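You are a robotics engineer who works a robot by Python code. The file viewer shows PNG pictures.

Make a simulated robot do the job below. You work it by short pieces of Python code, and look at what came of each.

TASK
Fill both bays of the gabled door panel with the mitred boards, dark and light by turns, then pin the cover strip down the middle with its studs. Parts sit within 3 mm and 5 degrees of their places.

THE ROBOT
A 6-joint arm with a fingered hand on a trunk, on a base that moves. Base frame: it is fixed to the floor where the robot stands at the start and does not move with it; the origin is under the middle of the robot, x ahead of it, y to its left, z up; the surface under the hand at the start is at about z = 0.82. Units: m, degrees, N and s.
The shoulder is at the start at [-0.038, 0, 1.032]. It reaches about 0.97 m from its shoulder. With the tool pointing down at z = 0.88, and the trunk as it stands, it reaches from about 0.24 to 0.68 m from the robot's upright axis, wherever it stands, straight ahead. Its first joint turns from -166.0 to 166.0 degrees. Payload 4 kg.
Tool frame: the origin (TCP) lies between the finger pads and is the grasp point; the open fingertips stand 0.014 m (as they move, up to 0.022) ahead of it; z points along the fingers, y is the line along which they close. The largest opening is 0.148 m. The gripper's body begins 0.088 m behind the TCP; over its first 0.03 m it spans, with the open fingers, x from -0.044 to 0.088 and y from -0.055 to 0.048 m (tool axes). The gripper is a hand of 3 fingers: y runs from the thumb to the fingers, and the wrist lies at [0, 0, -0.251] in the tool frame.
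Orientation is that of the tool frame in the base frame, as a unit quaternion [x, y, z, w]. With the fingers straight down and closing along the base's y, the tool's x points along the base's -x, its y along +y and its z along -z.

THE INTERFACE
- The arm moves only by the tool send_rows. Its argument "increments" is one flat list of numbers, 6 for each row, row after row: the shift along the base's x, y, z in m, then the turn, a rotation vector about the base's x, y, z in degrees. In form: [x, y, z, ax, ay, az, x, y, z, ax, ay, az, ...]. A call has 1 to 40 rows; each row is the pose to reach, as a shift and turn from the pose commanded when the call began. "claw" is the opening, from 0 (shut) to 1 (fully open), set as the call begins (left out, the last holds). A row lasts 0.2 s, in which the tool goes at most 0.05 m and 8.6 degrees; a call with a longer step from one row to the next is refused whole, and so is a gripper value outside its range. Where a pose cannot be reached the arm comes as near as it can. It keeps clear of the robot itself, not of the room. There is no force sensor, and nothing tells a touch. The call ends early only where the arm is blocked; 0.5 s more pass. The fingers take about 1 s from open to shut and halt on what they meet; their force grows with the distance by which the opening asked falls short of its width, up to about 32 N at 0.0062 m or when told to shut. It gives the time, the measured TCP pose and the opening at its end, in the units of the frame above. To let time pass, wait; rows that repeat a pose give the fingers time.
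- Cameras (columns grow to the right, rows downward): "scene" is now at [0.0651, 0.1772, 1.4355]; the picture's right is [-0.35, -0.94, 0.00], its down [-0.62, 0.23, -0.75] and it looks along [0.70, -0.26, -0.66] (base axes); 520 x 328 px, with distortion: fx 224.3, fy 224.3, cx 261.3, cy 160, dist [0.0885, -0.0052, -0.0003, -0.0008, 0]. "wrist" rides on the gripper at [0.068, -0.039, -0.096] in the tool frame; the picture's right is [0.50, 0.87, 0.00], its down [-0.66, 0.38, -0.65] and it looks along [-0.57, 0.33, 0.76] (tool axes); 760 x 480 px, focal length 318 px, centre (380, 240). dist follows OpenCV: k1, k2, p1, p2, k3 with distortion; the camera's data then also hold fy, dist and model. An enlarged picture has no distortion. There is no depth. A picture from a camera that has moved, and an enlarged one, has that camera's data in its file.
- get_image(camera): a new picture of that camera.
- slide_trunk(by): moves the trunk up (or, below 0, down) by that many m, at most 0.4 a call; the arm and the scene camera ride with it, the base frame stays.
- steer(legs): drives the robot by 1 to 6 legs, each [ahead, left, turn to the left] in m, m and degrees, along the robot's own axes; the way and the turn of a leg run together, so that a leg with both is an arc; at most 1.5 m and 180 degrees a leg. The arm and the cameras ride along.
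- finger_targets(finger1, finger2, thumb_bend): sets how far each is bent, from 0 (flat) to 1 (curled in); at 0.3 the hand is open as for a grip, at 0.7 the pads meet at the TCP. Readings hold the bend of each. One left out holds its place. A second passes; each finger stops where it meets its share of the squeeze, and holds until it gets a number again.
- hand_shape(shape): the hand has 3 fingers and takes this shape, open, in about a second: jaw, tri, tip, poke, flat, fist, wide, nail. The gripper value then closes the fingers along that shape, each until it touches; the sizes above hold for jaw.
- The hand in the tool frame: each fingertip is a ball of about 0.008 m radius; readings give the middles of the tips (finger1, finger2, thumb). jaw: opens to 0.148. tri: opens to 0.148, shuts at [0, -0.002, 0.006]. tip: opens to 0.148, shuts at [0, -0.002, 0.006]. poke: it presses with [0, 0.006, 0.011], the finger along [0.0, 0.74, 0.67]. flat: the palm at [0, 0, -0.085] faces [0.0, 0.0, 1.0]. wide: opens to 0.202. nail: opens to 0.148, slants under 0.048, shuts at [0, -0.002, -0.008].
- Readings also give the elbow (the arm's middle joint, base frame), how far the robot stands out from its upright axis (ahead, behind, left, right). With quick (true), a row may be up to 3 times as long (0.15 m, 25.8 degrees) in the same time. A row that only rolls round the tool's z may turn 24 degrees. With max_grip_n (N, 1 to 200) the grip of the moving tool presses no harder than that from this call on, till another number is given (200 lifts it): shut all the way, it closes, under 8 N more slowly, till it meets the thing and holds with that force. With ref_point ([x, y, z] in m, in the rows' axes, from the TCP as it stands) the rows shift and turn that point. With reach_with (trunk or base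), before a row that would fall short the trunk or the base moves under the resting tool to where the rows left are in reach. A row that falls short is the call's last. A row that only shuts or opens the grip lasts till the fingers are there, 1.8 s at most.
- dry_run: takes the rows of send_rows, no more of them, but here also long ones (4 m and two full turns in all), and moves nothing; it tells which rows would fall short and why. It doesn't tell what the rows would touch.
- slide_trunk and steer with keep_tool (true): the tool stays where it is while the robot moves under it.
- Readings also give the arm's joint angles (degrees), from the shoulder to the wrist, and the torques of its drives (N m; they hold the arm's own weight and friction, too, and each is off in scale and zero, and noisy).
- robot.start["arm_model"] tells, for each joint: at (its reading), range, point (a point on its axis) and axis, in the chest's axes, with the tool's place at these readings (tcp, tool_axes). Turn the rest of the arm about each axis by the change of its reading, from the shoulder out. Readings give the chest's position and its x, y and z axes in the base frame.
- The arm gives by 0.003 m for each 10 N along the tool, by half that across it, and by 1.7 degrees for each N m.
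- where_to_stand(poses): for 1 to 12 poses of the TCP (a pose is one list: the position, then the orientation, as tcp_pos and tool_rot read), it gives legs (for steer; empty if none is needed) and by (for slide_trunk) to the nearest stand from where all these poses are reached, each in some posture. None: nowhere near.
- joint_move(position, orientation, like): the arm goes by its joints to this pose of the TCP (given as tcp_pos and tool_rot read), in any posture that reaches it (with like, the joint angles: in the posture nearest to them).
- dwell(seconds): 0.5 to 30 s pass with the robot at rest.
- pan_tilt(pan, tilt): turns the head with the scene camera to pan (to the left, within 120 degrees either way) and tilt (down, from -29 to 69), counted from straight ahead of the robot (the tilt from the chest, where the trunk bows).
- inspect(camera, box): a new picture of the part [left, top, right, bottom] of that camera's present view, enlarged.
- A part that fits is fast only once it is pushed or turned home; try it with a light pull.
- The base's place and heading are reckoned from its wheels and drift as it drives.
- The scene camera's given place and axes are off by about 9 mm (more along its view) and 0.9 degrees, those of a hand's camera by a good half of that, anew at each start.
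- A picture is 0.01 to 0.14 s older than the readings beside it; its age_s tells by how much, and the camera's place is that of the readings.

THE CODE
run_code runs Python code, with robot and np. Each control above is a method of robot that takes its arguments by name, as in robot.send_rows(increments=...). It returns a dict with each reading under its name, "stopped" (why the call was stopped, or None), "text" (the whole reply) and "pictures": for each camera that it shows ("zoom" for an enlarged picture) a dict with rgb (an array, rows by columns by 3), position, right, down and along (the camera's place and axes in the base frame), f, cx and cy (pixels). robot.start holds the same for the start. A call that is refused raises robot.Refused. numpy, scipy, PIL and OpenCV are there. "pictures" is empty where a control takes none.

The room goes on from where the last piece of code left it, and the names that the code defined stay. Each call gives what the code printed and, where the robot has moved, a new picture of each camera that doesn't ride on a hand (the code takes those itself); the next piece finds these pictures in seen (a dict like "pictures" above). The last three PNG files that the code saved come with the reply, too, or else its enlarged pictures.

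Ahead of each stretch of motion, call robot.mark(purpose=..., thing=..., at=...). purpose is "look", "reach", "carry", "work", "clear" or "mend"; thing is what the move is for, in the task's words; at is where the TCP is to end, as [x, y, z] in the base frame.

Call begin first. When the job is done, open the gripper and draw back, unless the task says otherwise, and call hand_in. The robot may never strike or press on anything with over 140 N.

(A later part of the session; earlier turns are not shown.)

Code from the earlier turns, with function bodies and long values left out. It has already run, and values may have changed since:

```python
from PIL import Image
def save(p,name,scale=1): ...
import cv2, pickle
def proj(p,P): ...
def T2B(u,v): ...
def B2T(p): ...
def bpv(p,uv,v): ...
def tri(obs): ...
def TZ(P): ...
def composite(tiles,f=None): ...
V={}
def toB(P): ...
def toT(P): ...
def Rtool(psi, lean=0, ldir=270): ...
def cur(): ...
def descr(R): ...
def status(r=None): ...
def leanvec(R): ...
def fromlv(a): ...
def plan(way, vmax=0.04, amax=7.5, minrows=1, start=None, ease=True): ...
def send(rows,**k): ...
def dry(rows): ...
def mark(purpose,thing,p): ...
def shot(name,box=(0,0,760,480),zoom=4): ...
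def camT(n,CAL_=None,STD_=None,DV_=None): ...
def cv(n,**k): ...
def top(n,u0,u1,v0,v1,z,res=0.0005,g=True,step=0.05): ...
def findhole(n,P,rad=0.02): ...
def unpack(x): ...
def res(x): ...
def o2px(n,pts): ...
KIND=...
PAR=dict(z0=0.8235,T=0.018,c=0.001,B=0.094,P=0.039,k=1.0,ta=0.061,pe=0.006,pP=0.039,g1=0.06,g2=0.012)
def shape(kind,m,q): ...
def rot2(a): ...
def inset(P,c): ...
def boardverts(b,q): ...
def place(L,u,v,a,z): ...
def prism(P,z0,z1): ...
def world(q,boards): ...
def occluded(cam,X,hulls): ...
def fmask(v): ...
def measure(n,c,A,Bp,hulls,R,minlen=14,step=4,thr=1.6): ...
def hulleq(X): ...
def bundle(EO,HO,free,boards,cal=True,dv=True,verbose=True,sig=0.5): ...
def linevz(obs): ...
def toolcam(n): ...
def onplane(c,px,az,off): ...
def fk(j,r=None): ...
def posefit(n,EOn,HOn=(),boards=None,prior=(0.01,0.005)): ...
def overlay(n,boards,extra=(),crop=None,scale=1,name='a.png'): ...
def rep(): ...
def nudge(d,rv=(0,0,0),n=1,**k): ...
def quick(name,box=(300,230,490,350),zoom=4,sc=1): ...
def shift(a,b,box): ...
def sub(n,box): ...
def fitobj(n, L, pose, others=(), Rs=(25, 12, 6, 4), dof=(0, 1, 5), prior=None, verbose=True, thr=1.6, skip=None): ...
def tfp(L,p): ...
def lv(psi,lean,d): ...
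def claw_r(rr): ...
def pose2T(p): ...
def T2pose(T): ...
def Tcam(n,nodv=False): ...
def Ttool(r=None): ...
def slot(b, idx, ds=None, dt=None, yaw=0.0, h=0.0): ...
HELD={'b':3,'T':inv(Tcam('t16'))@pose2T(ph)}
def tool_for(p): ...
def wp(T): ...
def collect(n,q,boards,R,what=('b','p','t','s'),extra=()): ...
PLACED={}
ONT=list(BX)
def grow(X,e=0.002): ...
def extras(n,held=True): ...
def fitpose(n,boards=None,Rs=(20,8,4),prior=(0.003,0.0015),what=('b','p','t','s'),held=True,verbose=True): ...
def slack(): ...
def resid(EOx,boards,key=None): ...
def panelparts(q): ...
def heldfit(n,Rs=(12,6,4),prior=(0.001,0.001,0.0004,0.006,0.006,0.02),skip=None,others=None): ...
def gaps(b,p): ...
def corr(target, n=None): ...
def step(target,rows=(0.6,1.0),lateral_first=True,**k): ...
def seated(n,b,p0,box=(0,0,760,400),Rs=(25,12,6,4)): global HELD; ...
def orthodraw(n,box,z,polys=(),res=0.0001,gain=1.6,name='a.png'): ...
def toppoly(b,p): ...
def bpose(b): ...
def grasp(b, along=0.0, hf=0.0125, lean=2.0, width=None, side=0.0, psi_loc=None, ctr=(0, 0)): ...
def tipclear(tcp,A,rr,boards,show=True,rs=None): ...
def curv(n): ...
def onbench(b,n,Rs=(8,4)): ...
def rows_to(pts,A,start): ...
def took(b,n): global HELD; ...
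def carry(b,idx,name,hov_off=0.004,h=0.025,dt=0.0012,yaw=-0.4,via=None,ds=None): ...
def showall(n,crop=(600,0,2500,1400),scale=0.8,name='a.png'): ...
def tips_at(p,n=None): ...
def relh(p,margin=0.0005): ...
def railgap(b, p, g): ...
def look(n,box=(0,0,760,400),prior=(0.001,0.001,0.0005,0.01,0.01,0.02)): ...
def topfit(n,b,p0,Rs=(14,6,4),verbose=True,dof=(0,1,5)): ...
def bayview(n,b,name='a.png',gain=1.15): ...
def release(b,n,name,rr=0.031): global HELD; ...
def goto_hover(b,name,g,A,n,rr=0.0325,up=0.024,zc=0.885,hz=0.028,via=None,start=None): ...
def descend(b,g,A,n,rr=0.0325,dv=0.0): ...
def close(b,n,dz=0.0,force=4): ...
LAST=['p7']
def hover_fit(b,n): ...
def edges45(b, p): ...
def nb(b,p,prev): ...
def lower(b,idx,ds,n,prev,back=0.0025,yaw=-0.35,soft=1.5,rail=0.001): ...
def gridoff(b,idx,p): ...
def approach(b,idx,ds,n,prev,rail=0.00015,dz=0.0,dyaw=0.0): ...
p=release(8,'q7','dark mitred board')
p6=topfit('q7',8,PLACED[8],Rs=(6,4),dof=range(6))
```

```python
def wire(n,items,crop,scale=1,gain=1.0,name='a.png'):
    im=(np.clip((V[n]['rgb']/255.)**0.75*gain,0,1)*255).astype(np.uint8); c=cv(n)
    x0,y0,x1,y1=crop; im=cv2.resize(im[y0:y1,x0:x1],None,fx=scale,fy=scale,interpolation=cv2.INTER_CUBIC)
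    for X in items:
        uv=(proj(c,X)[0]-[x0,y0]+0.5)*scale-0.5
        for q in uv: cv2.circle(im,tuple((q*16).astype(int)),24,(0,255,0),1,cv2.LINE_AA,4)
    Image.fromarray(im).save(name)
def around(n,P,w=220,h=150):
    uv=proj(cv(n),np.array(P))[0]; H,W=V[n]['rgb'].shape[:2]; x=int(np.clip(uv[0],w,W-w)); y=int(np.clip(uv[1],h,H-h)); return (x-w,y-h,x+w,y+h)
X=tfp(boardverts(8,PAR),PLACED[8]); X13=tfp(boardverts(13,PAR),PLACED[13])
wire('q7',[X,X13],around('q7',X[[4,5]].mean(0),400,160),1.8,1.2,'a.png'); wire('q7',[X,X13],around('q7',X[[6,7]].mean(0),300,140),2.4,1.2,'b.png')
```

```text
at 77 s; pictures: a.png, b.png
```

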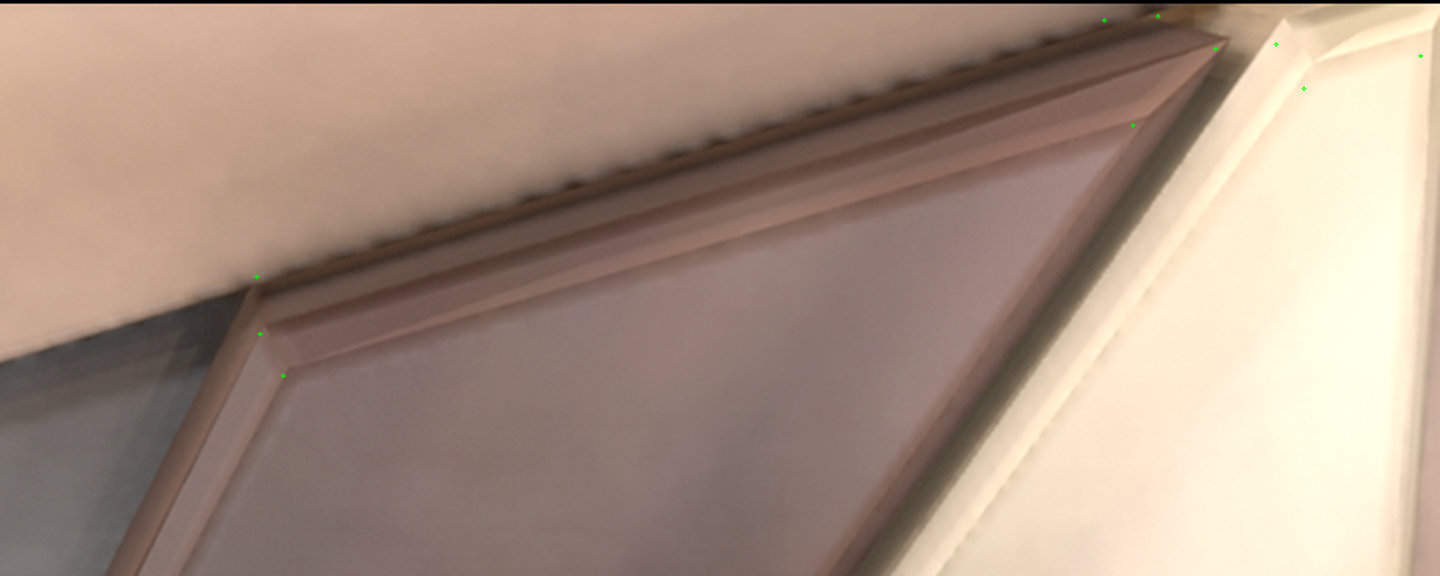

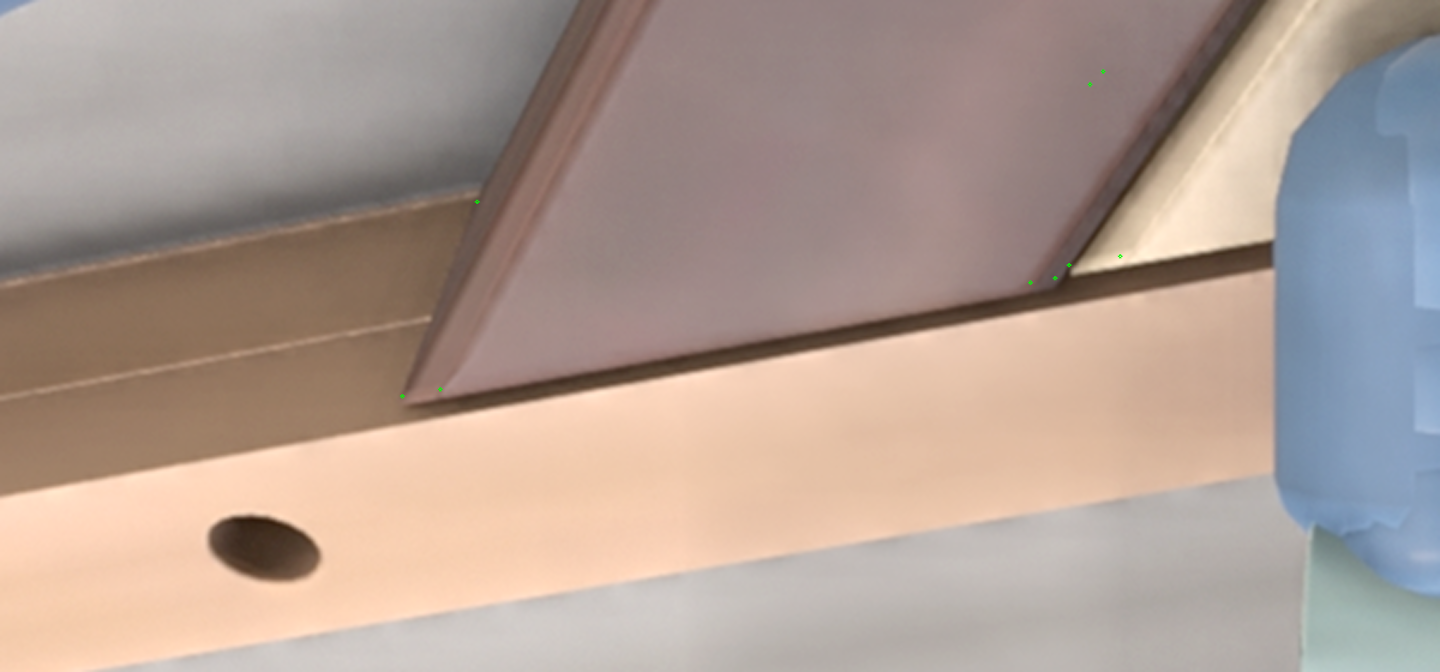

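```python
import io,contextlib
T_old=PAR['T']
tests=[('p4',13,[-0.12091,0.55293,0.85868,0.0267,0.031,-0.0101]),('p5',13,[-0.12492,0.55325,0.84678,0.0045,0,-0.0108]),('q4',8,[-0.08883,0.54571,0.85779,0.035,0.015,-0.0218]),('q6',8,[-0.09345,0.5467,0.84599,-0.015,-0.0085,-0.0122]),('t17',3,[-0.14744,0.57294,0.85907,0,-0.0037,-0.0103])]
for n,b,pp in tests:
    for T in (0.0160,0.01654,0.0171,0.01757,0.0181):
        q=dict(PAR); q['T']=T; p_=np.array(pp); p_[2]-=T-T_old
        print(T,end=''); fitobj(n,boardverts(b,q),p_,others=list(panelparts(PAR)[0].values()),Rs=(8,4),dof=range(6),prior=(0.003,0.003,0.003,0.1,0.1,0.1))
```

```text
0.016 fit p4 7 edges pos [-0.12087  0.55286  0.85929] ang [ 1.39  1.73 -0.56] res 0.24 0.6 sd [0.07 0.07 0.2  6.56 5.89 0.95]
0.01654 fit p4 7 edges pos [-0.12091  0.55293  0.85868] ang [ 1.53  1.78 -0.58] res 0.24 0.5 sd [0.07 0.07 0.2  6.35 5.76 0.93]
0.0171 fit p4 7 edges pos [-0.12094  0.55301  0.85804] ang [ 1.68  1.83 -0.6 ] res 0.24 0.4 sd [0.07 0.07 0.2  6.1  5.6  0.9 ]
0.01757 fit p4 7 edges pos [-0.12097  0.55308  0.85753] ang [ 1.81  1.87 -0.62] res 0.23 0.5 sd [0.07 0.07 0.2  6.03 5.58 0.9 ]
0.0181 fit p4 7 edges pos [-0.12101  0.55315  0.85694] ang [ 1.94  1.92 -0.64] res 0.24 0.6 sd [0.07 0.07 0.2  5.9  5.52 0.89]
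0.016 fit p5 7 edges pos [-0.1249   0.55318  0.8474 ] ang [ 0.09 -0.02 -0.6 ] res 0.18 0.6 sd [0.07 0.06 0.2  6.5  5.86 0.9 ]
0.01654 fit p5 7 edges pos [-0.12492  0.55325  0.84679] ang [ 0.24  0.03 -0.62] res 0.19 0.6 sd [0.07 0.06 0.2  6.28 5.73 0.89]
0.0171 fit p5 7 edges pos [-0.12493  0.55332  0.84615] ang [ 0.38  0.07 -0.63] res 0.19 0.6 sd [0.07 0.06 0.2  6.   5.55 0.86]
0.01757 fit p5 7 edges pos [-0.12495  0.55337  0.84563] ang [ 0.52  0.12 -0.65] res 0.2 0.6 sd [0.07 0.06 0.2  5.87 5.49 0.85]
0.0181 fit p5 7 edges pos [-0.12497  0.55343  0.84504] ang [ 0.67  0.18 -0.66] res 0.24 0.6 sd [0.07 0.06 0.2  5.69 5.4  0.86]
0.016 fit q4 6 edges pos [-0.0888   0.54564  0.8583 ] ang [ 1.81  0.64 -1.26] res 0.27 0.8 sd [0.08 0.05 0.23 5.47 7.09 1.43]
0.01654 fit q4 6 edges pos [-0.08884  0.54571  0.85777] ang [ 2.08  0.88 -1.26] res 0.11 0.3 sd [0.08 0.05 0.22 5.13 6.77 1.39]
0.0171 fit q4 6 edges pos [-0.08888  0.54579  0.85724] ang [ 2.34  1.12 -1.27] res 0.2 0.4 sd [0.08 0.05 0.23 4.98 6.81 1.4 ]
0.01757 fit q4 6 edges pos [-0.08891  0.54585  0.85679] ang [ 2.55  1.31 -1.27] res 0.37 0.7 sd [0.08 0.05 0.24 4.95 7.09 1.44]
0.0181 fit q4 6 edges pos [-0.08895  0.54592  0.85629] ang [ 2.77  1.51 -1.27] res 0.53 0.9 sd [0.09 0.06 0.27 5.04 7.59 1.5 ]
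0.016 fit q6 6 edges pos [-0.09341  0.54665  0.84653] ang [-1.16 -0.73 -0.69] res 0.34 1.0 sd [0.08 0.05 0.23 5.65 7.28 1.4 ]
0.01654 fit q6 6 edges pos [-0.09345  0.5467   0.84599] ang [-0.86 -0.48 -0.7 ] res 0.18 0.5 sd [0.08 0.05 0.22 5.24 6.86 1.35]
0.0171 fit q6 6 edges pos [-0.09349  0.54676  0.84544] ang [-0.57 -0.22 -0.71] res 0.17 0.4 sd [0.08 0.05 0.22 5.04 6.81 1.34]
0.01757 fit q6 6 edges pos [-0.09352  0.5468   0.84498] ang [-0.34 -0.02 -0.72] res 0.36 0.7 sd [0.08 0.05 0.24 5.01 7.08 1.37]
0.0181 fit q6 6 edges pos [-0.09356  0.54686  0.84446] ang [-0.08  0.2  -0.73] res 0.53 1.0 sd [0.08 0.05 0.26 5.09 7.62 1.44]
0.016 fit t17 7 edges pos [-0.14773  0.5732   0.85993] ang [-0.19 -0.25 -0.67] res 0.37 0.7 sd [ 0.23  0.21  0.33  9.25 11.45  3.69]
0.01654 fit t17 7 edges pos [-0.14743  0.57294  0.85907] ang [-0.1  -0.31 -0.59] res 0.08 0.2 sd [ 0.2   0.19  0.29  8.37 10.33  3.41]
0.0171 fit t17 7 edges pos [-0.14736  0.57289  0.85849] ang [ 0.75  0.43 -0.51] res 0.31 0.9 sd [ 0.31  0.29  0.41 13.22 15.65  3.66]
0.01757 fit t17 7 edges pos [-0.14713  0.57272  0.85776] ang [ 1.15  0.63 -0.35] res 0.43 1.3 sd [ 0.36  0.33  0.48 14.22 17.7   4.33]
0.0181 fit t17 7 edges pos [-0.14657  0.57229  0.85656] ang [1.12 0.12 0.05] res 0.36 1.5 sd [ 0.33  0.32  0.44 14.31 17.74  4.12]
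at 77 s; pictures: none, as the robot has not moved
```

```python
pp=slot(3,0,ds=0,dt=0); oth=list(panelparts(PAR)[0].values())
for n in ('p1','t21'):
    p_=fitobj(n,boardverts(3,PAR),pp,others=oth,Rs=(8,4),dof=(2,)); 
    if p_ is not None: print(n,p_[2]-PAR['zf'])
for dz in (0,0.0005,0.001,0.0015):
    p_=PLACED[13].copy(); p_[2]=PAR['zf']+dz; p_=topfit('p7',13,p_,Rs=(6,4)); print(dz,gaps(13,p_))
    p_=PLACED[8].copy(); p_[2]=PAR['zf']+dz; p_=topfit('q7',8,p_,Rs=(6,4)); print(dz,gaps(8,p_))
wire('p1',[tfp(boardverts(3,PAR),pp)],around('p1',tfp(boardverts(3,PAR),pp).mean(0),250,150),3,1.2,'a.png')
```

```text
fit p1 5 edges pos [-0.15073  0.57548  0.83355] ang [ 0.    0.   -0.08] res 0.6 2.1 sd [0.15]
p1 0.0010950134375378173
 fit t21 4 edges pos [-0.15073  0.57548  0.83354] ang [ 0.    0.   -0.08] res 0.25 0.7 sd [0.1]
t21 0.0010902089797191206
 fit p7 7 edges pos [-0.12565  0.55485  0.83245] ang [ 0.    0.   -0.82] res 1.06 2.4 sd [0.07 0.07 1.26]
0 {'rail': array([ 0.36, -0.14]), 'outer': array([1.49, 1.41]), 'h': array([0., 0., 0., 0., 0.]), 'yaw': np.float64(-0.75), 'bottom': array([0.39, 0.82])}
 fit q7 3 edges pos [-0.09304  0.54683  0.83245] ang [ 0.   0.  -0.1] res 0.53 0.7 sd [0.1  0.08 1.22]
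0 {'rail': array([-0.4 , -0.41]), 'outer': array([0.98, 0.96]), 'h': array([0., 0., 0., 0.]), 'yaw': np.float64(-0.02)}
 fit p7 7 edges pos [-0.12562  0.55481  0.83295] ang [ 0.    0.   -0.81] res 0.86 2.4 sd [0.06 0.06 1.09]
0.0005 {'rail': array([ 0.39, -0.11]), 'outer': array([1.44, 1.36]), 'h': array([0.5, 0.5, 0.5, 0.5, 0.5]), 'yaw': np.float64(-0.74), 'bottom': array([0.44, 0.86])}
 fit q7 4 edges pos [-0.09292  0.54683  0.83295] ang [ 0.    0.   -0.04] res 0.51 0.8 sd [0.09 0.06 1.  ]
0.0005 {'rail': array([-0.47, -0.45]), 'outer': array([0.92, 0.94]), 'h': array([0.5, 0.5, 0.5, 0.5]), 'yaw': np.float64(0.03)}
 fit p7 7 edges pos [-0.12551  0.55466  0.83345] ang [ 0.   0.  -0.9] res 0.93 2.3 sd [0.07 0.06 1.25]
0.001 {'rail': array([0.64, 0.08]), 'outer': array([1.36, 1.26]), 'h': array([1., 1., 1., 1., 1.]), 'yaw': np.float64(-0.83), 'bottom': array([0.46, 0.92])}
 fit q7 3 edges pos [-0.09297  0.54732  0.83345] ang [0.   0.   0.54] res 1.02 2.6 sd [0.14 0.09 1.55]
0.001 {'rail': array([-1.64, -1.22]), 'outer': array([0.74, 1.16]), 'h': array([1., 1., 1., 1.]), 'yaw': np.float64(0.62)}
 fit p7 6 edges pos [-0.12524  0.55443  0.83395] ang [ 0.    0.   -1.18] res 1.0 2.0 sd [0.08 0.06 1.57]
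0.0015 {'rail': array([1.16, 0.41]), 'outer': array([1.33, 1.21]), 'h': array([1.5, 1.5, 1.5, 1.5, 1.5]), 'yaw': np.float64(-1.11), 'bottom': array([0.47, 1.1 ])}
 fit q7 4 edges pos [-0.09299  0.54694  0.83395] ang [0.   0.   0.26] res 1.06 2.2 sd [0.13 0.08 1.48]
0.0015 {'rail': array([-0.94, -0.71]), 'outer': array([0.67, 0.91]), 'h': array([1.5, 1.5, 1.5, 1.5]), 'yaw': np.float64(0.34)}
at 77 s; pictures: a.png
```

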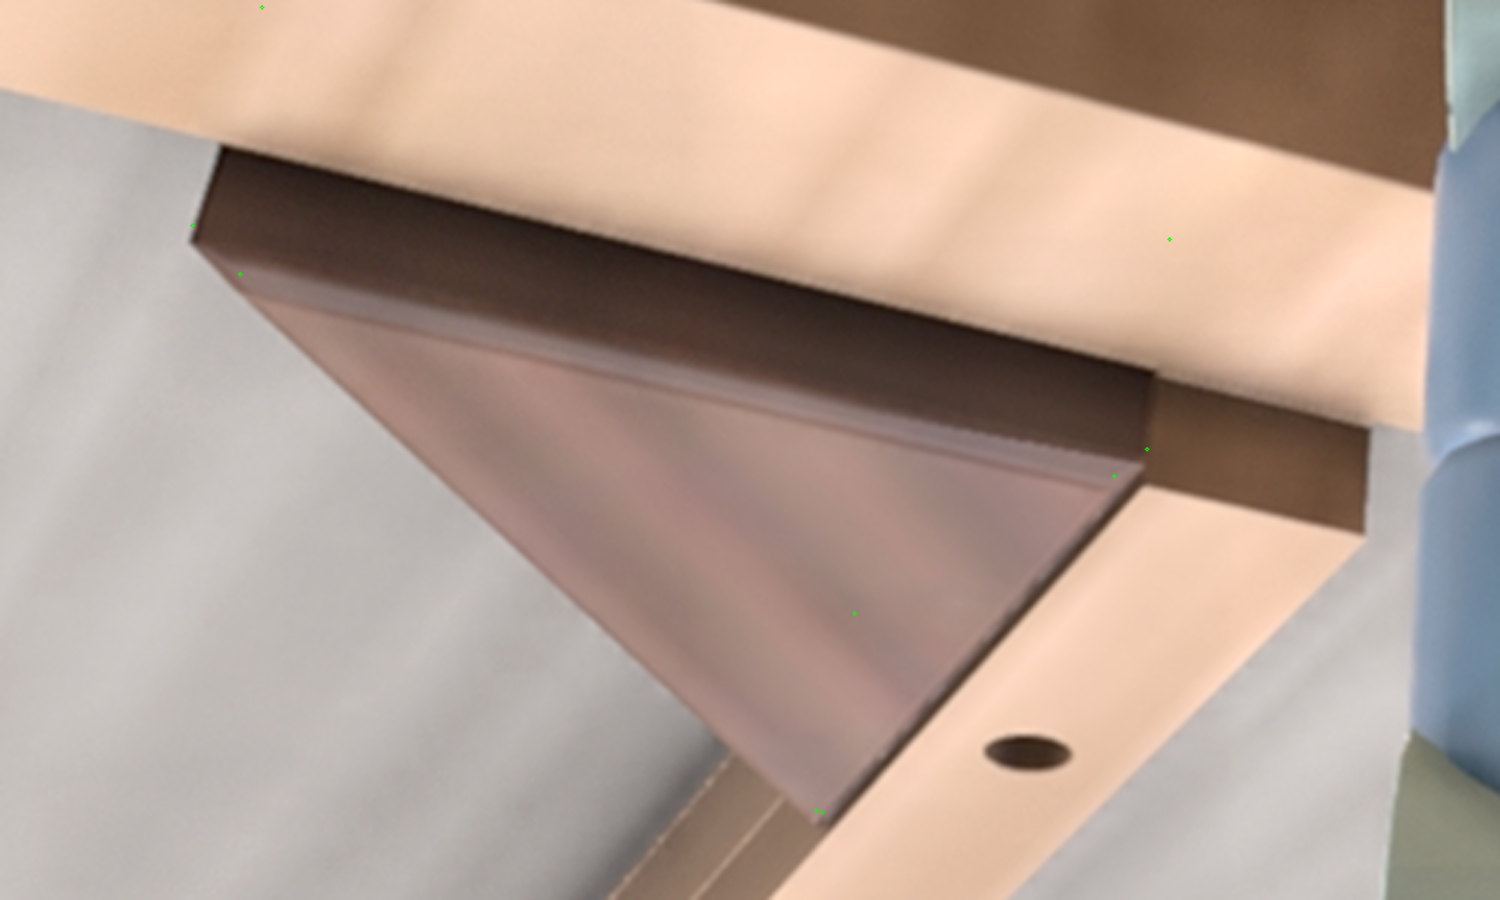

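```python
ZS=PAR['zr']-PAR['T']
def topfit(n,b,p0,Rs=(14,6,4),verbose=True,dof=(0,1,5)):
    oth=list(panelparts(PAR)[0].values())+[tfp(boardverts(k,PAR),q) for k,q in PLACED.items() if k!=b]
    L=boardverts(b,PAR); m=KIND[b][1]; p0=p0.copy(); p0[2]=ZS; p0[3:5]=0
    if KIND[b][0]!='tri':
        gp=gaps(b,p0); p0[1]+=m*(gp['rail'].min()-gp['outer'].min())/2000
    t=-(tfp(L,p0)[:,1]-PAR['pv'])*m
    sk=lambda i,j:(max(t[i],t[j])<PAR['hr']+0.005) or (min(t[i],t[j])>PAR['hb']-0.005)
    return fitobj(n,L,p0,others=oth,Rs=Rs,dof=dof,verbose=verbose,skip=sk,prior=[0.01,0.0001,0.003,0.05,0.05,0.1])
def bayview(n,b,name='a.png',gain=1.15):
    p=PLACED[b]; m=KIND[b][1]; v0=PAR['pv']-0.11 if m>0 else PAR['pv']-0.002
    orthodraw(n,(p[0]-0.085,p[0]+0.08,v0,v0+0.112),PAR['zr'],[(toppoly(k,q),(0,255,0)) for k,q in PLACED.items()],res=0.00014,gain=gain,name=name)
PLACED[3][2]=ZS
PLACED[13]=topfit('q7',13,PLACED[13],Rs=(6,4)); PLACED[8]=topfit('q7',8,PLACED[8],Rs=(6,4))
print(gridoff(13,1,PLACED[13]),gridoff(8,2,PLACED[8]),gaps(8,PLACED[8]))
g,A,rr=grasp(14,hf=0.0128,lean=1.0); tipclear(g+[0,0.001,0],A,0.0315,ONT)
goto_hover(14,'light mitred board',g,A,'r1',rr=0.0315,zc=0.89)
g,A,rr=grasp(14,hf=0.0128,lean=1.0); showall('r1',crop=(0,0,3040,1600),scale=0.5)
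```

```text
fit q7 2 edges pos [-0.12582  0.55413  0.83348] ang [ 0.    0.   -0.38] res 0.55 1.4 sd [0.1  0.09 2.32]
 fit q7 2 edges pos [-0.09352  0.54614  0.83348] ang [ 0.    0.   -0.17] res 0.43 0.9 sd [0.13 0.1  1.4 ]
[0.50604577 1.68611368] [2.06504349 2.5503818 ] {'rail': array([0.38, 0.31]), 'outer': array([0.38, 0.31]), 'h': array([1., 1., 1., 1.]), 'yaw': np.float64(-0.1)}
[('f1', np.float64(12.3), [(14, np.float64(1.7)), (6, np.float64(4.6))]), ('f2', np.float64(12.3), [(14, np.float64(1.8)), (6, np.float64(4.5))]), ('th', np.float64(11.5), [(14, np.float64(2.0)), (15, np.float64(4.7))])]
13 rows: every row is in reach
t=79.8 uvz [-0.5088  0.4823  0.8691] psi/lean/dir [ 89.99   0.77 278.14] gap 0.0464 j [59.8, 38.8, 0.0, 111.2, 9.8, 26.9, 22.8] stop None
r1 31 edges [ 0.5  -0.67  0.51 -0.61 -0.21  0.21] med 0.28 max 1.7 sd [0.55 0.47 0.34 0.09 0.12 0.05]
 fit r1 5 edges pos [-0.50912  0.47676  0.82358] ang [  0.     0.   -44.95] res 0.16 0.5 sd [0.1  0.05 0.83]
board moved [ 0.1 -0. ] 0.04
at 80 s; pictures: scene, a.png
```

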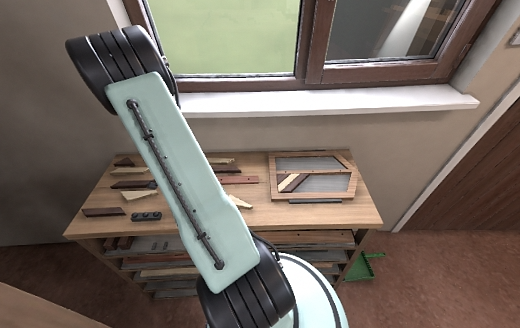

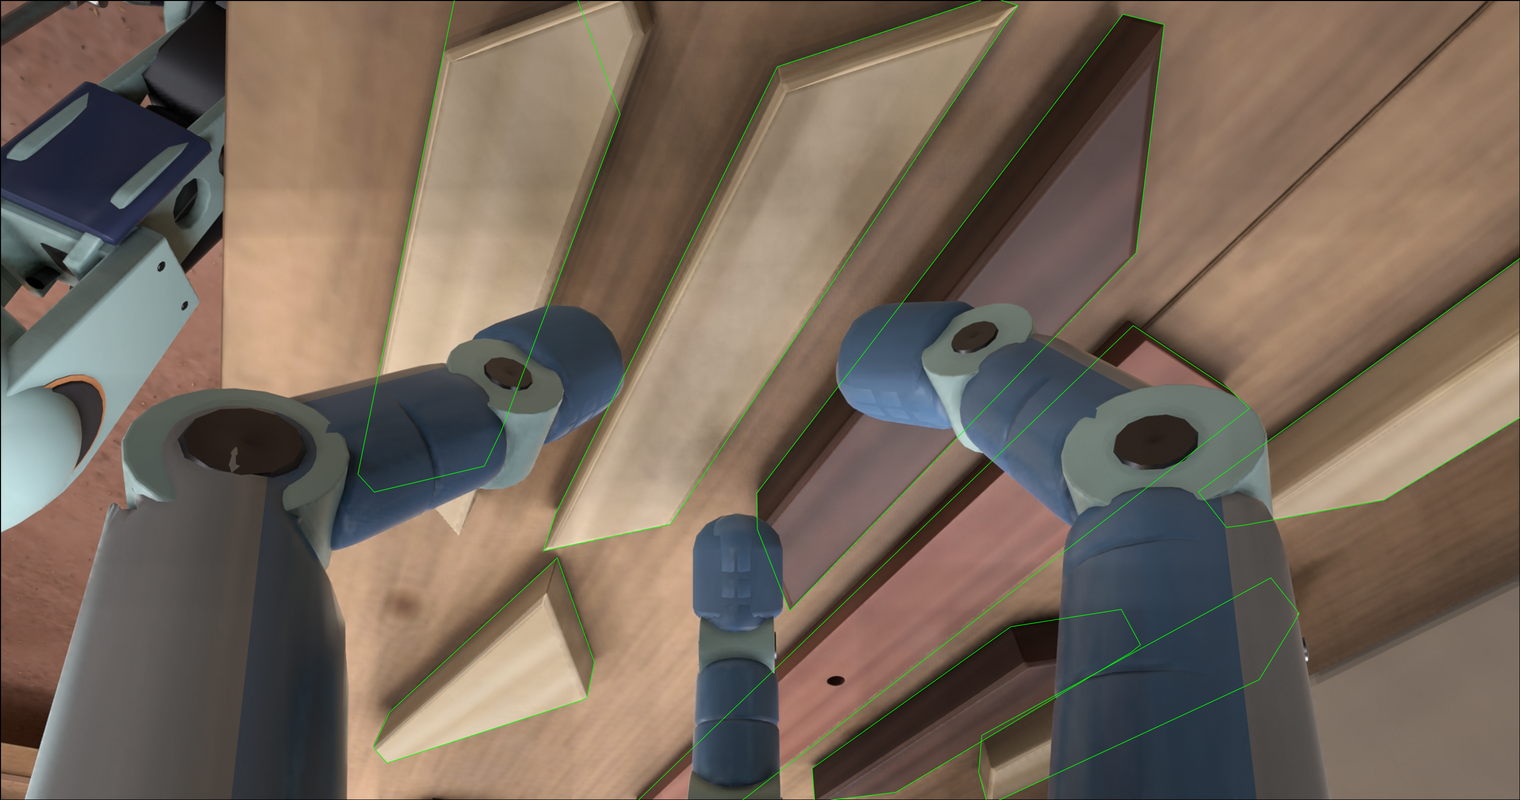

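```python
PAR.update(a15=np.radians(45),u15=-0.492,v15=0.4268)
p=onbench(15,'r1',Rs=(40,25,12,6,4)); PAR.update(u15=p[0],v15=p[1],a15=p[5])
z=robot.inspect(camera='scene',box=[268,145,360,205])['pictures']['zoom']; save(z,'b.png',2)
err=descend(14,g,A,'r2',dv=0.0012,rr=0.0315)
p=close(14,'r3',dz=err[2] if abs(err[2])>0.0008 else 0)
carry(14,3,'light mitred board',ds=0.0022,hov_off=0.005,yaw=0.2)
p=hover_fit(14,'r4'); showall('r4')
```

```text
fit r1 7 edges pos [-0.49253  0.42783  0.82358] ang [ 0.    0.   43.66] res 1.06 2.3 sd [0.13 0.07 1.68]
[('f1', np.float64(12.4), [(14, np.float64(1.9)), (6, np.float64(4.4))]), ('f2', np.float64(12.4), [(14, np.float64(2.0)), (6, np.float64(4.3))]), ('th', np.float64(11.5), [(14, np.float64(1.8)), (15, np.float64(3.2))])]
t=81.0 uvz [-0.5091  0.4853  0.8414] psi/lean/dir [ 89.99   0.73 290.24] gap 0.0464 j [59.7, 42.5, 0.0, 110.0, 10.8, 24.4, 21.8] stop None
[1.4, -14.0, -0.15, -4.08, 0.09, -0.12, -0.04]
r2 33 edges [-1.75 -2.42  0.16 -0.13 -1.   -0.27] med 0.35 max 2.1 sd [0.65 0.39 0.29 0.07 0.11 0.04]
err [-0.3  0.4  0.5] [-0.02 -0.02  0.28]
[('f1', np.float64(12.7), [(14, np.float64(2.4)), (6, np.float64(4.0))]), ('f2', np.float64(12.8), [(14, np.float64(2.4)), (6, np.float64(3.9))]), ('th', np.float64(12.2), [(14, np.float64(1.3)), (15, np.float64(3.5))])]
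t=82.1 uvz [-0.509   0.4852  0.8415] psi/lean/dir [ 89.99   0.77 278.14] gap 0.0355 j [59.7, 42.5, 0.0, 110.1, 10.8, 24.4, 21.8] stop None
[[0.019, 0.0117, 0.0059], [-0.0241, 0.0144, 0.0058], [0.0005, -0.0274, 0.0062]] [0.98, -13.5, -0.36, -4.07, 0.04, -0.09, 0.02]
t=82.5 uvz [-0.509   0.4851  0.8413] psi/lean/dir [ 89.99   0.67 282.54] gap 0.0342 j [59.7, 42.5, 0.0, 110.1, 10.8, 24.3, 21.8] stop None
[[0.0183, 0.0122, 0.0065], [-0.0208, 0.0133, 0.0053], [0.0004, -0.0258, 0.0063]] [1.17, -13.81, -0.44, -4.57, -0.03, 0.03, 0.05]
r3 28 edges [-1.64 -2.32  0.39 -0.21 -0.88 -0.35] med 0.45 max 2.3 sd [0.64 0.41 0.3  0.08 0.11 0.05]
 fit r3 6 edges pos [-0.50866  0.47851  0.82358] ang [  0.     0.   -44.14] res 0.56 1.2 sd [0.06 0.05 0.82]
tips above bottom [np.float64(0.0122), np.float64(0.0135), np.float64(0.012)] piece in tool [-0.0006 -0.0066  0.0185]
16 rows: every row is in reach
t=86.1 uvz [-0.0533  0.5521  0.8759] psi/lean/dir [134.4    0.99 309.32] gap 0.0342 j [115.4, 47.5, 0.0, 100.9, 10.6, 33.9, -77.7] stop None
[[0.0182, 0.0116, 0.005], [-0.0212, 0.0118, 0.0055], [0.0001, -0.028, 0.0059]] [0.94, -14.97, -0.3, -5.55, -0.01, 0.07, 0.06]
r4 17 edges [ 2.5  -1.07  0.78 -0.35 -0.9   0.69] med 0.33 max 1.4 sd [0.48 0.86 0.47 0.27 0.11 0.05]
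 fit r4 6 edges pos [-0.04758  0.54615  0.85753] ang [ 0.03  2.   -0.22] res 0.13 0.4 sd [0.08 0.05 0.23 5.46 7.   1.37]
  moved in hand [ 0.45 -0.63  0.05] [-0.19  1.82 -0.53]
{'rail': array([0.36, 0.26]), 'outer': array([0.5, 0.4]), 'h': array([27.4, 26. , 22.8, 24.1]), 'yaw': np.float64(-0.14)}
at 86 s; pictures: scene, b.png, a.png
```

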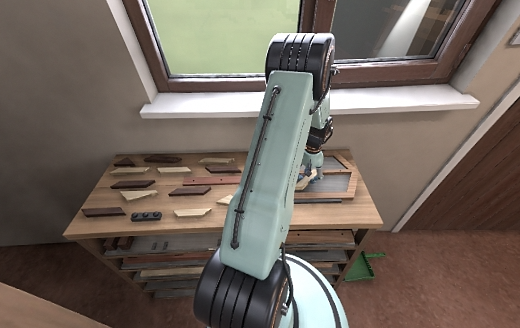

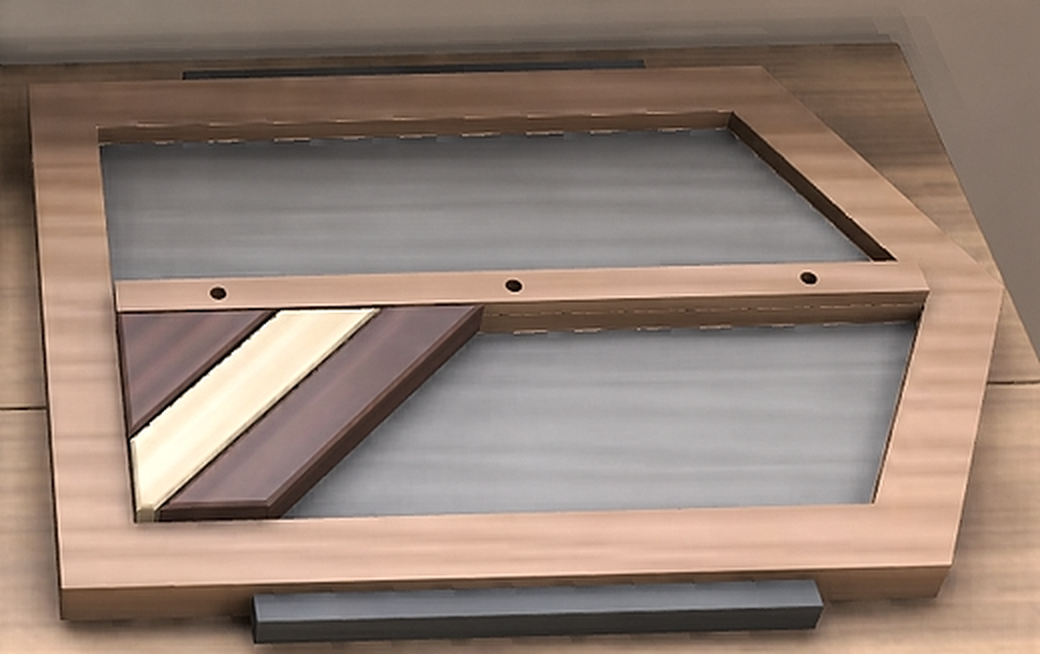

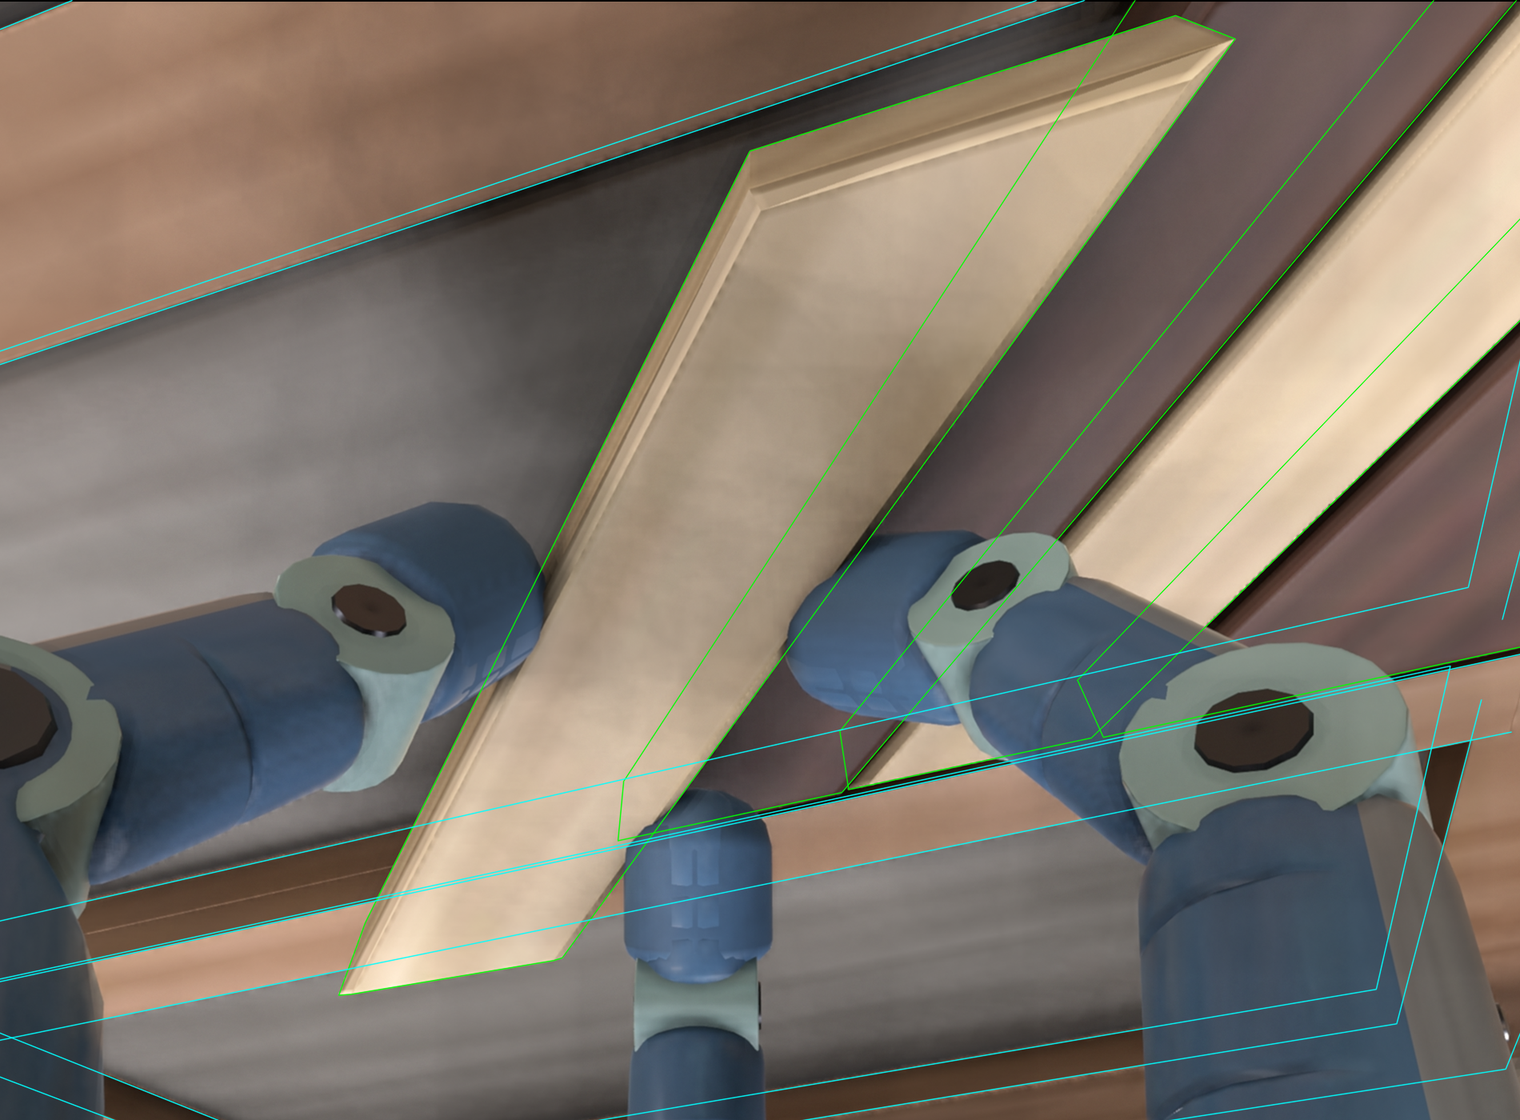

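```python
p=lower(14,3,0.0019,'r5',8,back=0.003,yaw=-0.25)
print('offset',gridoff(14,3,p))
p=approach(14,3,0.0018,'r6',8); showall('r6')
```

```text
h 0.0132 [ 0.0127  0.0122 -0.0047] gap to neighbour [2.88 3.39]
  cmd [ -4.98  -0.65 -11.44] [-0.04 -2.   -0.11]
t=86.9 uvz [-0.059   0.5499  0.8646] psi/lean/dir [134.4    1.47 222.44] gap 0.0339 j [114.0, 48.0, 0.0, 102.4, 8.3, 30.9, -74.5] stop None
[[0.0181, 0.0119, 0.0061], [-0.0211, 0.0132, 0.0042], [-0.0008, -0.0278, 0.0072]] [1.51, -14.6, -0.05, -5.75, 0.06, -0.09, -0.03]
r5 17 edges [ 0.19 -0.44 -0.24  0.35  0.83  0.14] med 0.29 max 1.3 sd [0.48 0.87 0.52 0.28 0.11 0.05]
 fit r5 6 edges pos [-0.05268  0.54471  0.84639] ang [ 0.83 -0.54  0.3 ] res 0.19 0.7 sd [0.08 0.05 0.23 5.24 6.91 1.38]
  moved in hand [-0.11  0.27 -0.25] [ 0.75 -0.65  0.47]
{'rail': array([1.2 , 1.46]), 'outer': array([-1.54, -1.28]), 'h': array([12.6, 13. , 15.3, 14.9]), 'yaw': np.float64(0.38)}
gap to neighbour [4.12 2.55]
offset [6.2483463  5.16279727]
  cmd [-2.87  1.05  0.  ] [ 0. -0.  0.]
t=87.6 uvz [-0.0611  0.551   0.8642] psi/lean/dir [134.4    1.49 216.25] gap 0.0341 j [113.6, 47.9, 0.0, 102.4, 8.3, 30.9, -74.1] stop None
[1.21, -14.62, -0.36, -5.61, 0.06, -0.03, -0.04]
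r6 16 edges [ 1.   -0.61 -0.9  -0.11  0.66 -0.26] med 0.29 max 1.3 sd [0.47 0.86 0.51 0.27 0.11 0.05]
 fit r6 6 edges pos [-0.05565  0.5454   0.84629] ang [ 0.07 -1.08  0.02] res 0.18 0.7 sd [0.08 0.05 0.23 5.31 6.89 1.4 ]
  moved in hand [ 0.12 -0.36 -0.14] [-0.77 -0.49 -0.23]
{'rail': array([0.84, 0.9 ]), 'outer': array([-0.53, -0.47]), 'h': array([12.5, 13.3, 15.2, 14.4]), 'yaw': np.float64(0.1)}
offset [2.06 1.89] nominal 1.67
gap to neighbour [-0.07 -0.73]
at 88 s; pictures: scene, a.png
```

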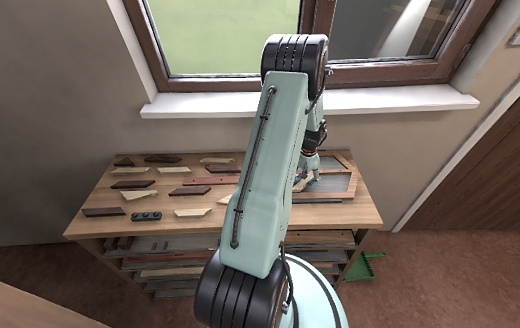

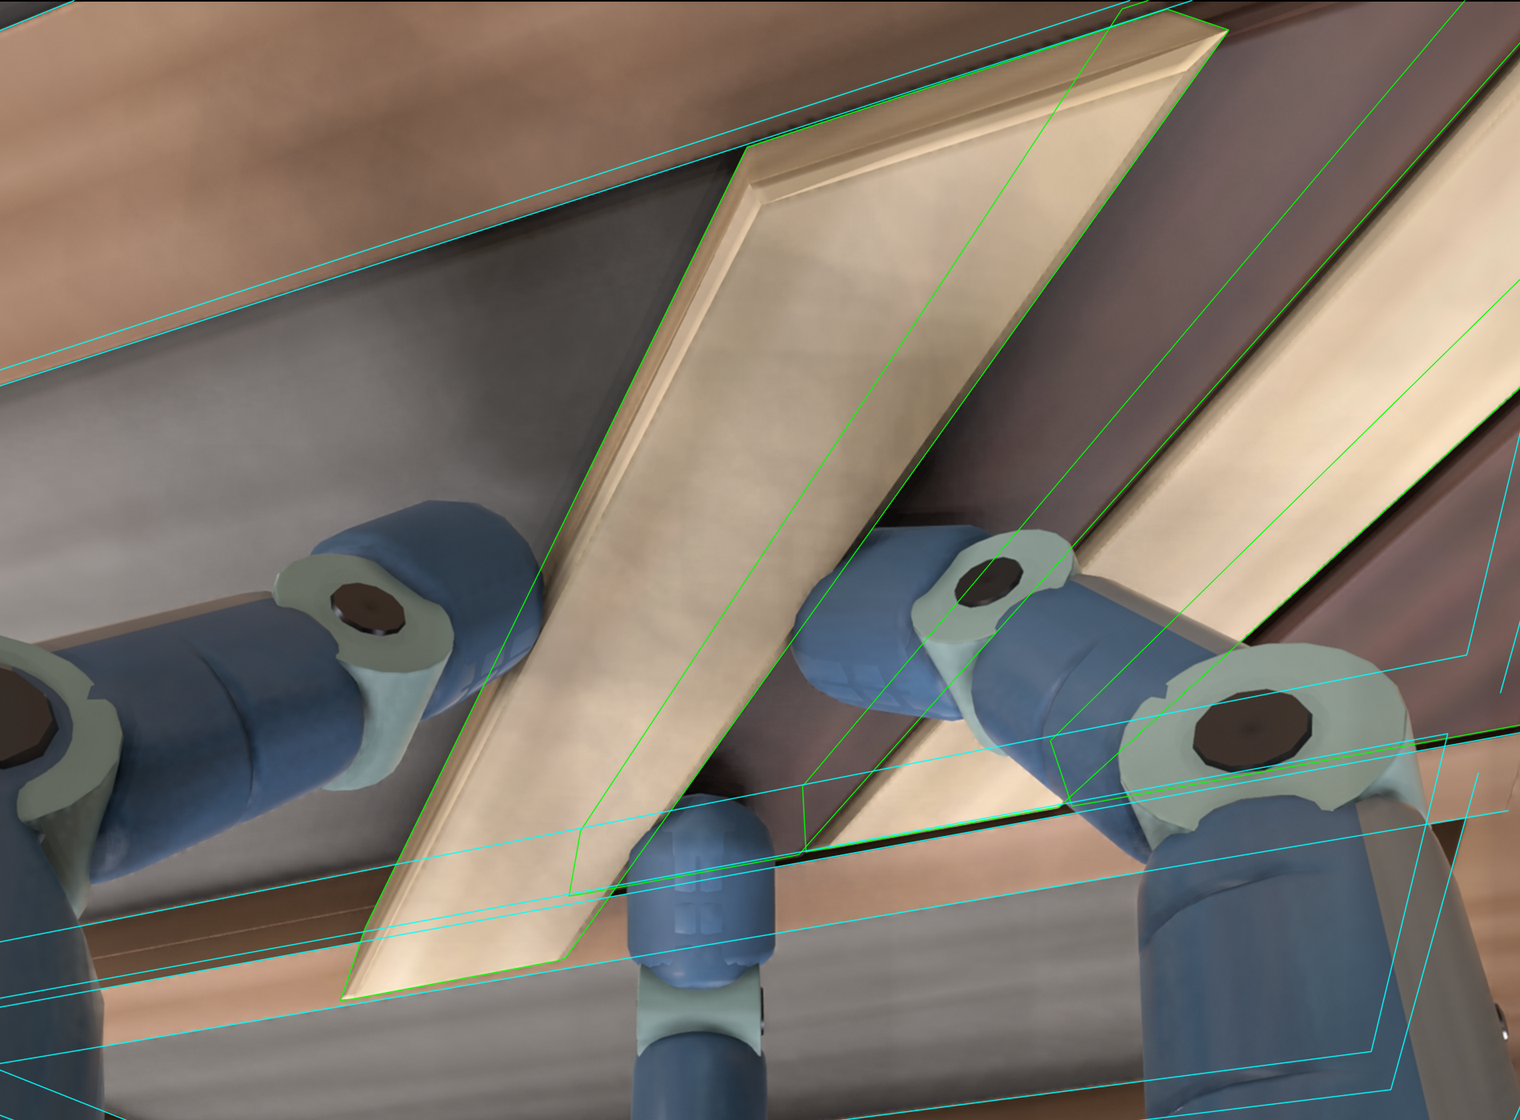

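```python
p=approach(14,3,0.0020,'r7',8,rail=0.0,dyaw=-0.4); showall('r7',scale=0.6)
```

```text
cmd [1.3  1.14 0.  ] [ 0.01  0.   -0.4 ]
t=88.1 uvz [-0.0588  0.5521  0.8641] psi/lean/dir [133.83   1.59 213.75] gap 0.0346 j [113.7, 48.1, 0.0, 102.1, 8.2, 31.1, -73.5] stop None
[1.59, -14.2, -0.43, -5.81, 0.05, 0.02, -0.01]
r7 17 edges [-0.09  1.33 -0.94  0.47 -0.92 -1.04] med 0.33 max 1.4 sd [0.48 0.8  0.5  0.26 0.11 0.05]
 fit r7 6 edges pos [-0.05493  0.54613  0.84616] ang [-0.33 -0.63 -0.01] res 0.13 0.4 sd [0.07 0.06 0.24 5.33 7.09 1.36]
  moved in hand [-0.19 -0.03 -0.01] [-0.37  0.42  0.52]
{'rail': array([0.15, 0.19]), 'outer': array([0.22, 0.27]), 'h': array([13.2, 13.7, 14.2, 13.7]), 'yaw': np.float64(0.07)}
offset [1.99 1.92] nominal 1.67
gap to neighbour [-0.14 -0.69]
at 88 s; pictures: scene, a.png
```

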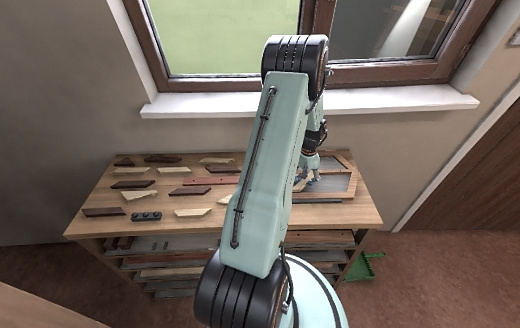

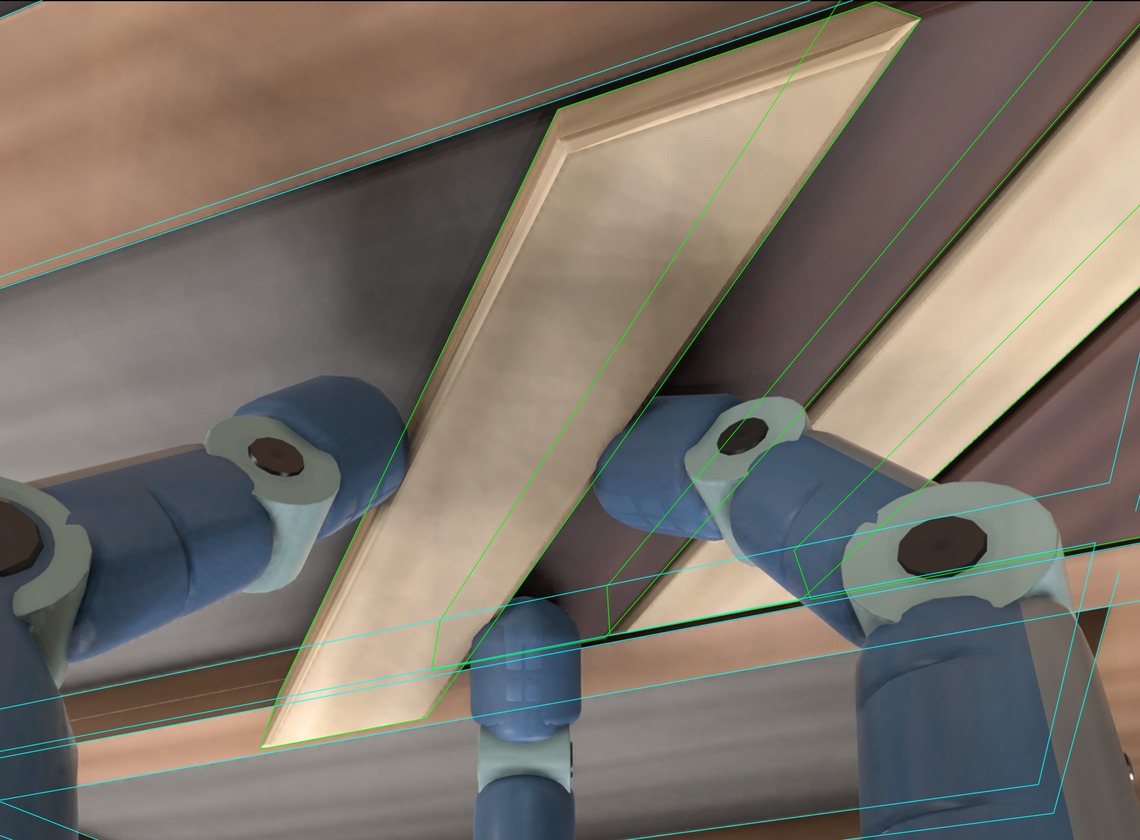

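```python
def release(b,idx,n,name,prev=None,rr=0.031):
    global HELD
    p0=HELD['p'].copy(); p0[2]=ZS; p0[3:5]=0
    mark('clear',name,cur()[0]); r=send([[0]*6],claw=claw_r(rr))
    HELD=None; PLACED[b]=p0; shot(n,box=(0,0,760,400)); fitpose(n,Rs=(16,6,4),what=('p',)); LAST[0]=n
    p=topfit(n,b,p0)
    if p is not None: PLACED[b]=p; print(gaps(b,p),'offset',gridoff(b,idx,p).round(2))
    bayview(n,b); return p
p=release(14,3,'r8','light mitred board',8)
X=tfp(boardverts(14,PAR),PLACED[14]); wire('r8',[X],(700,0,2300,1300),0.8,1.0,'b.png')
```

```text
t=89.3 uvz [-0.0588  0.5522  0.8643] psi/lean/dir [133.92   1.59 213.79] gap 0.0464 j [113.7, 48.1, 0.0, 102.1, 8.2, 31.1, -73.6] stop None
r8 15 edges [ 0.07  1.15 -0.98  0.5  -0.9  -0.94] med 0.32 max 1.4 sd [0.47 0.91 0.53 0.29 0.11 0.06]
too few edges
at 89 s; pictures: scene, a.png, b.png
```

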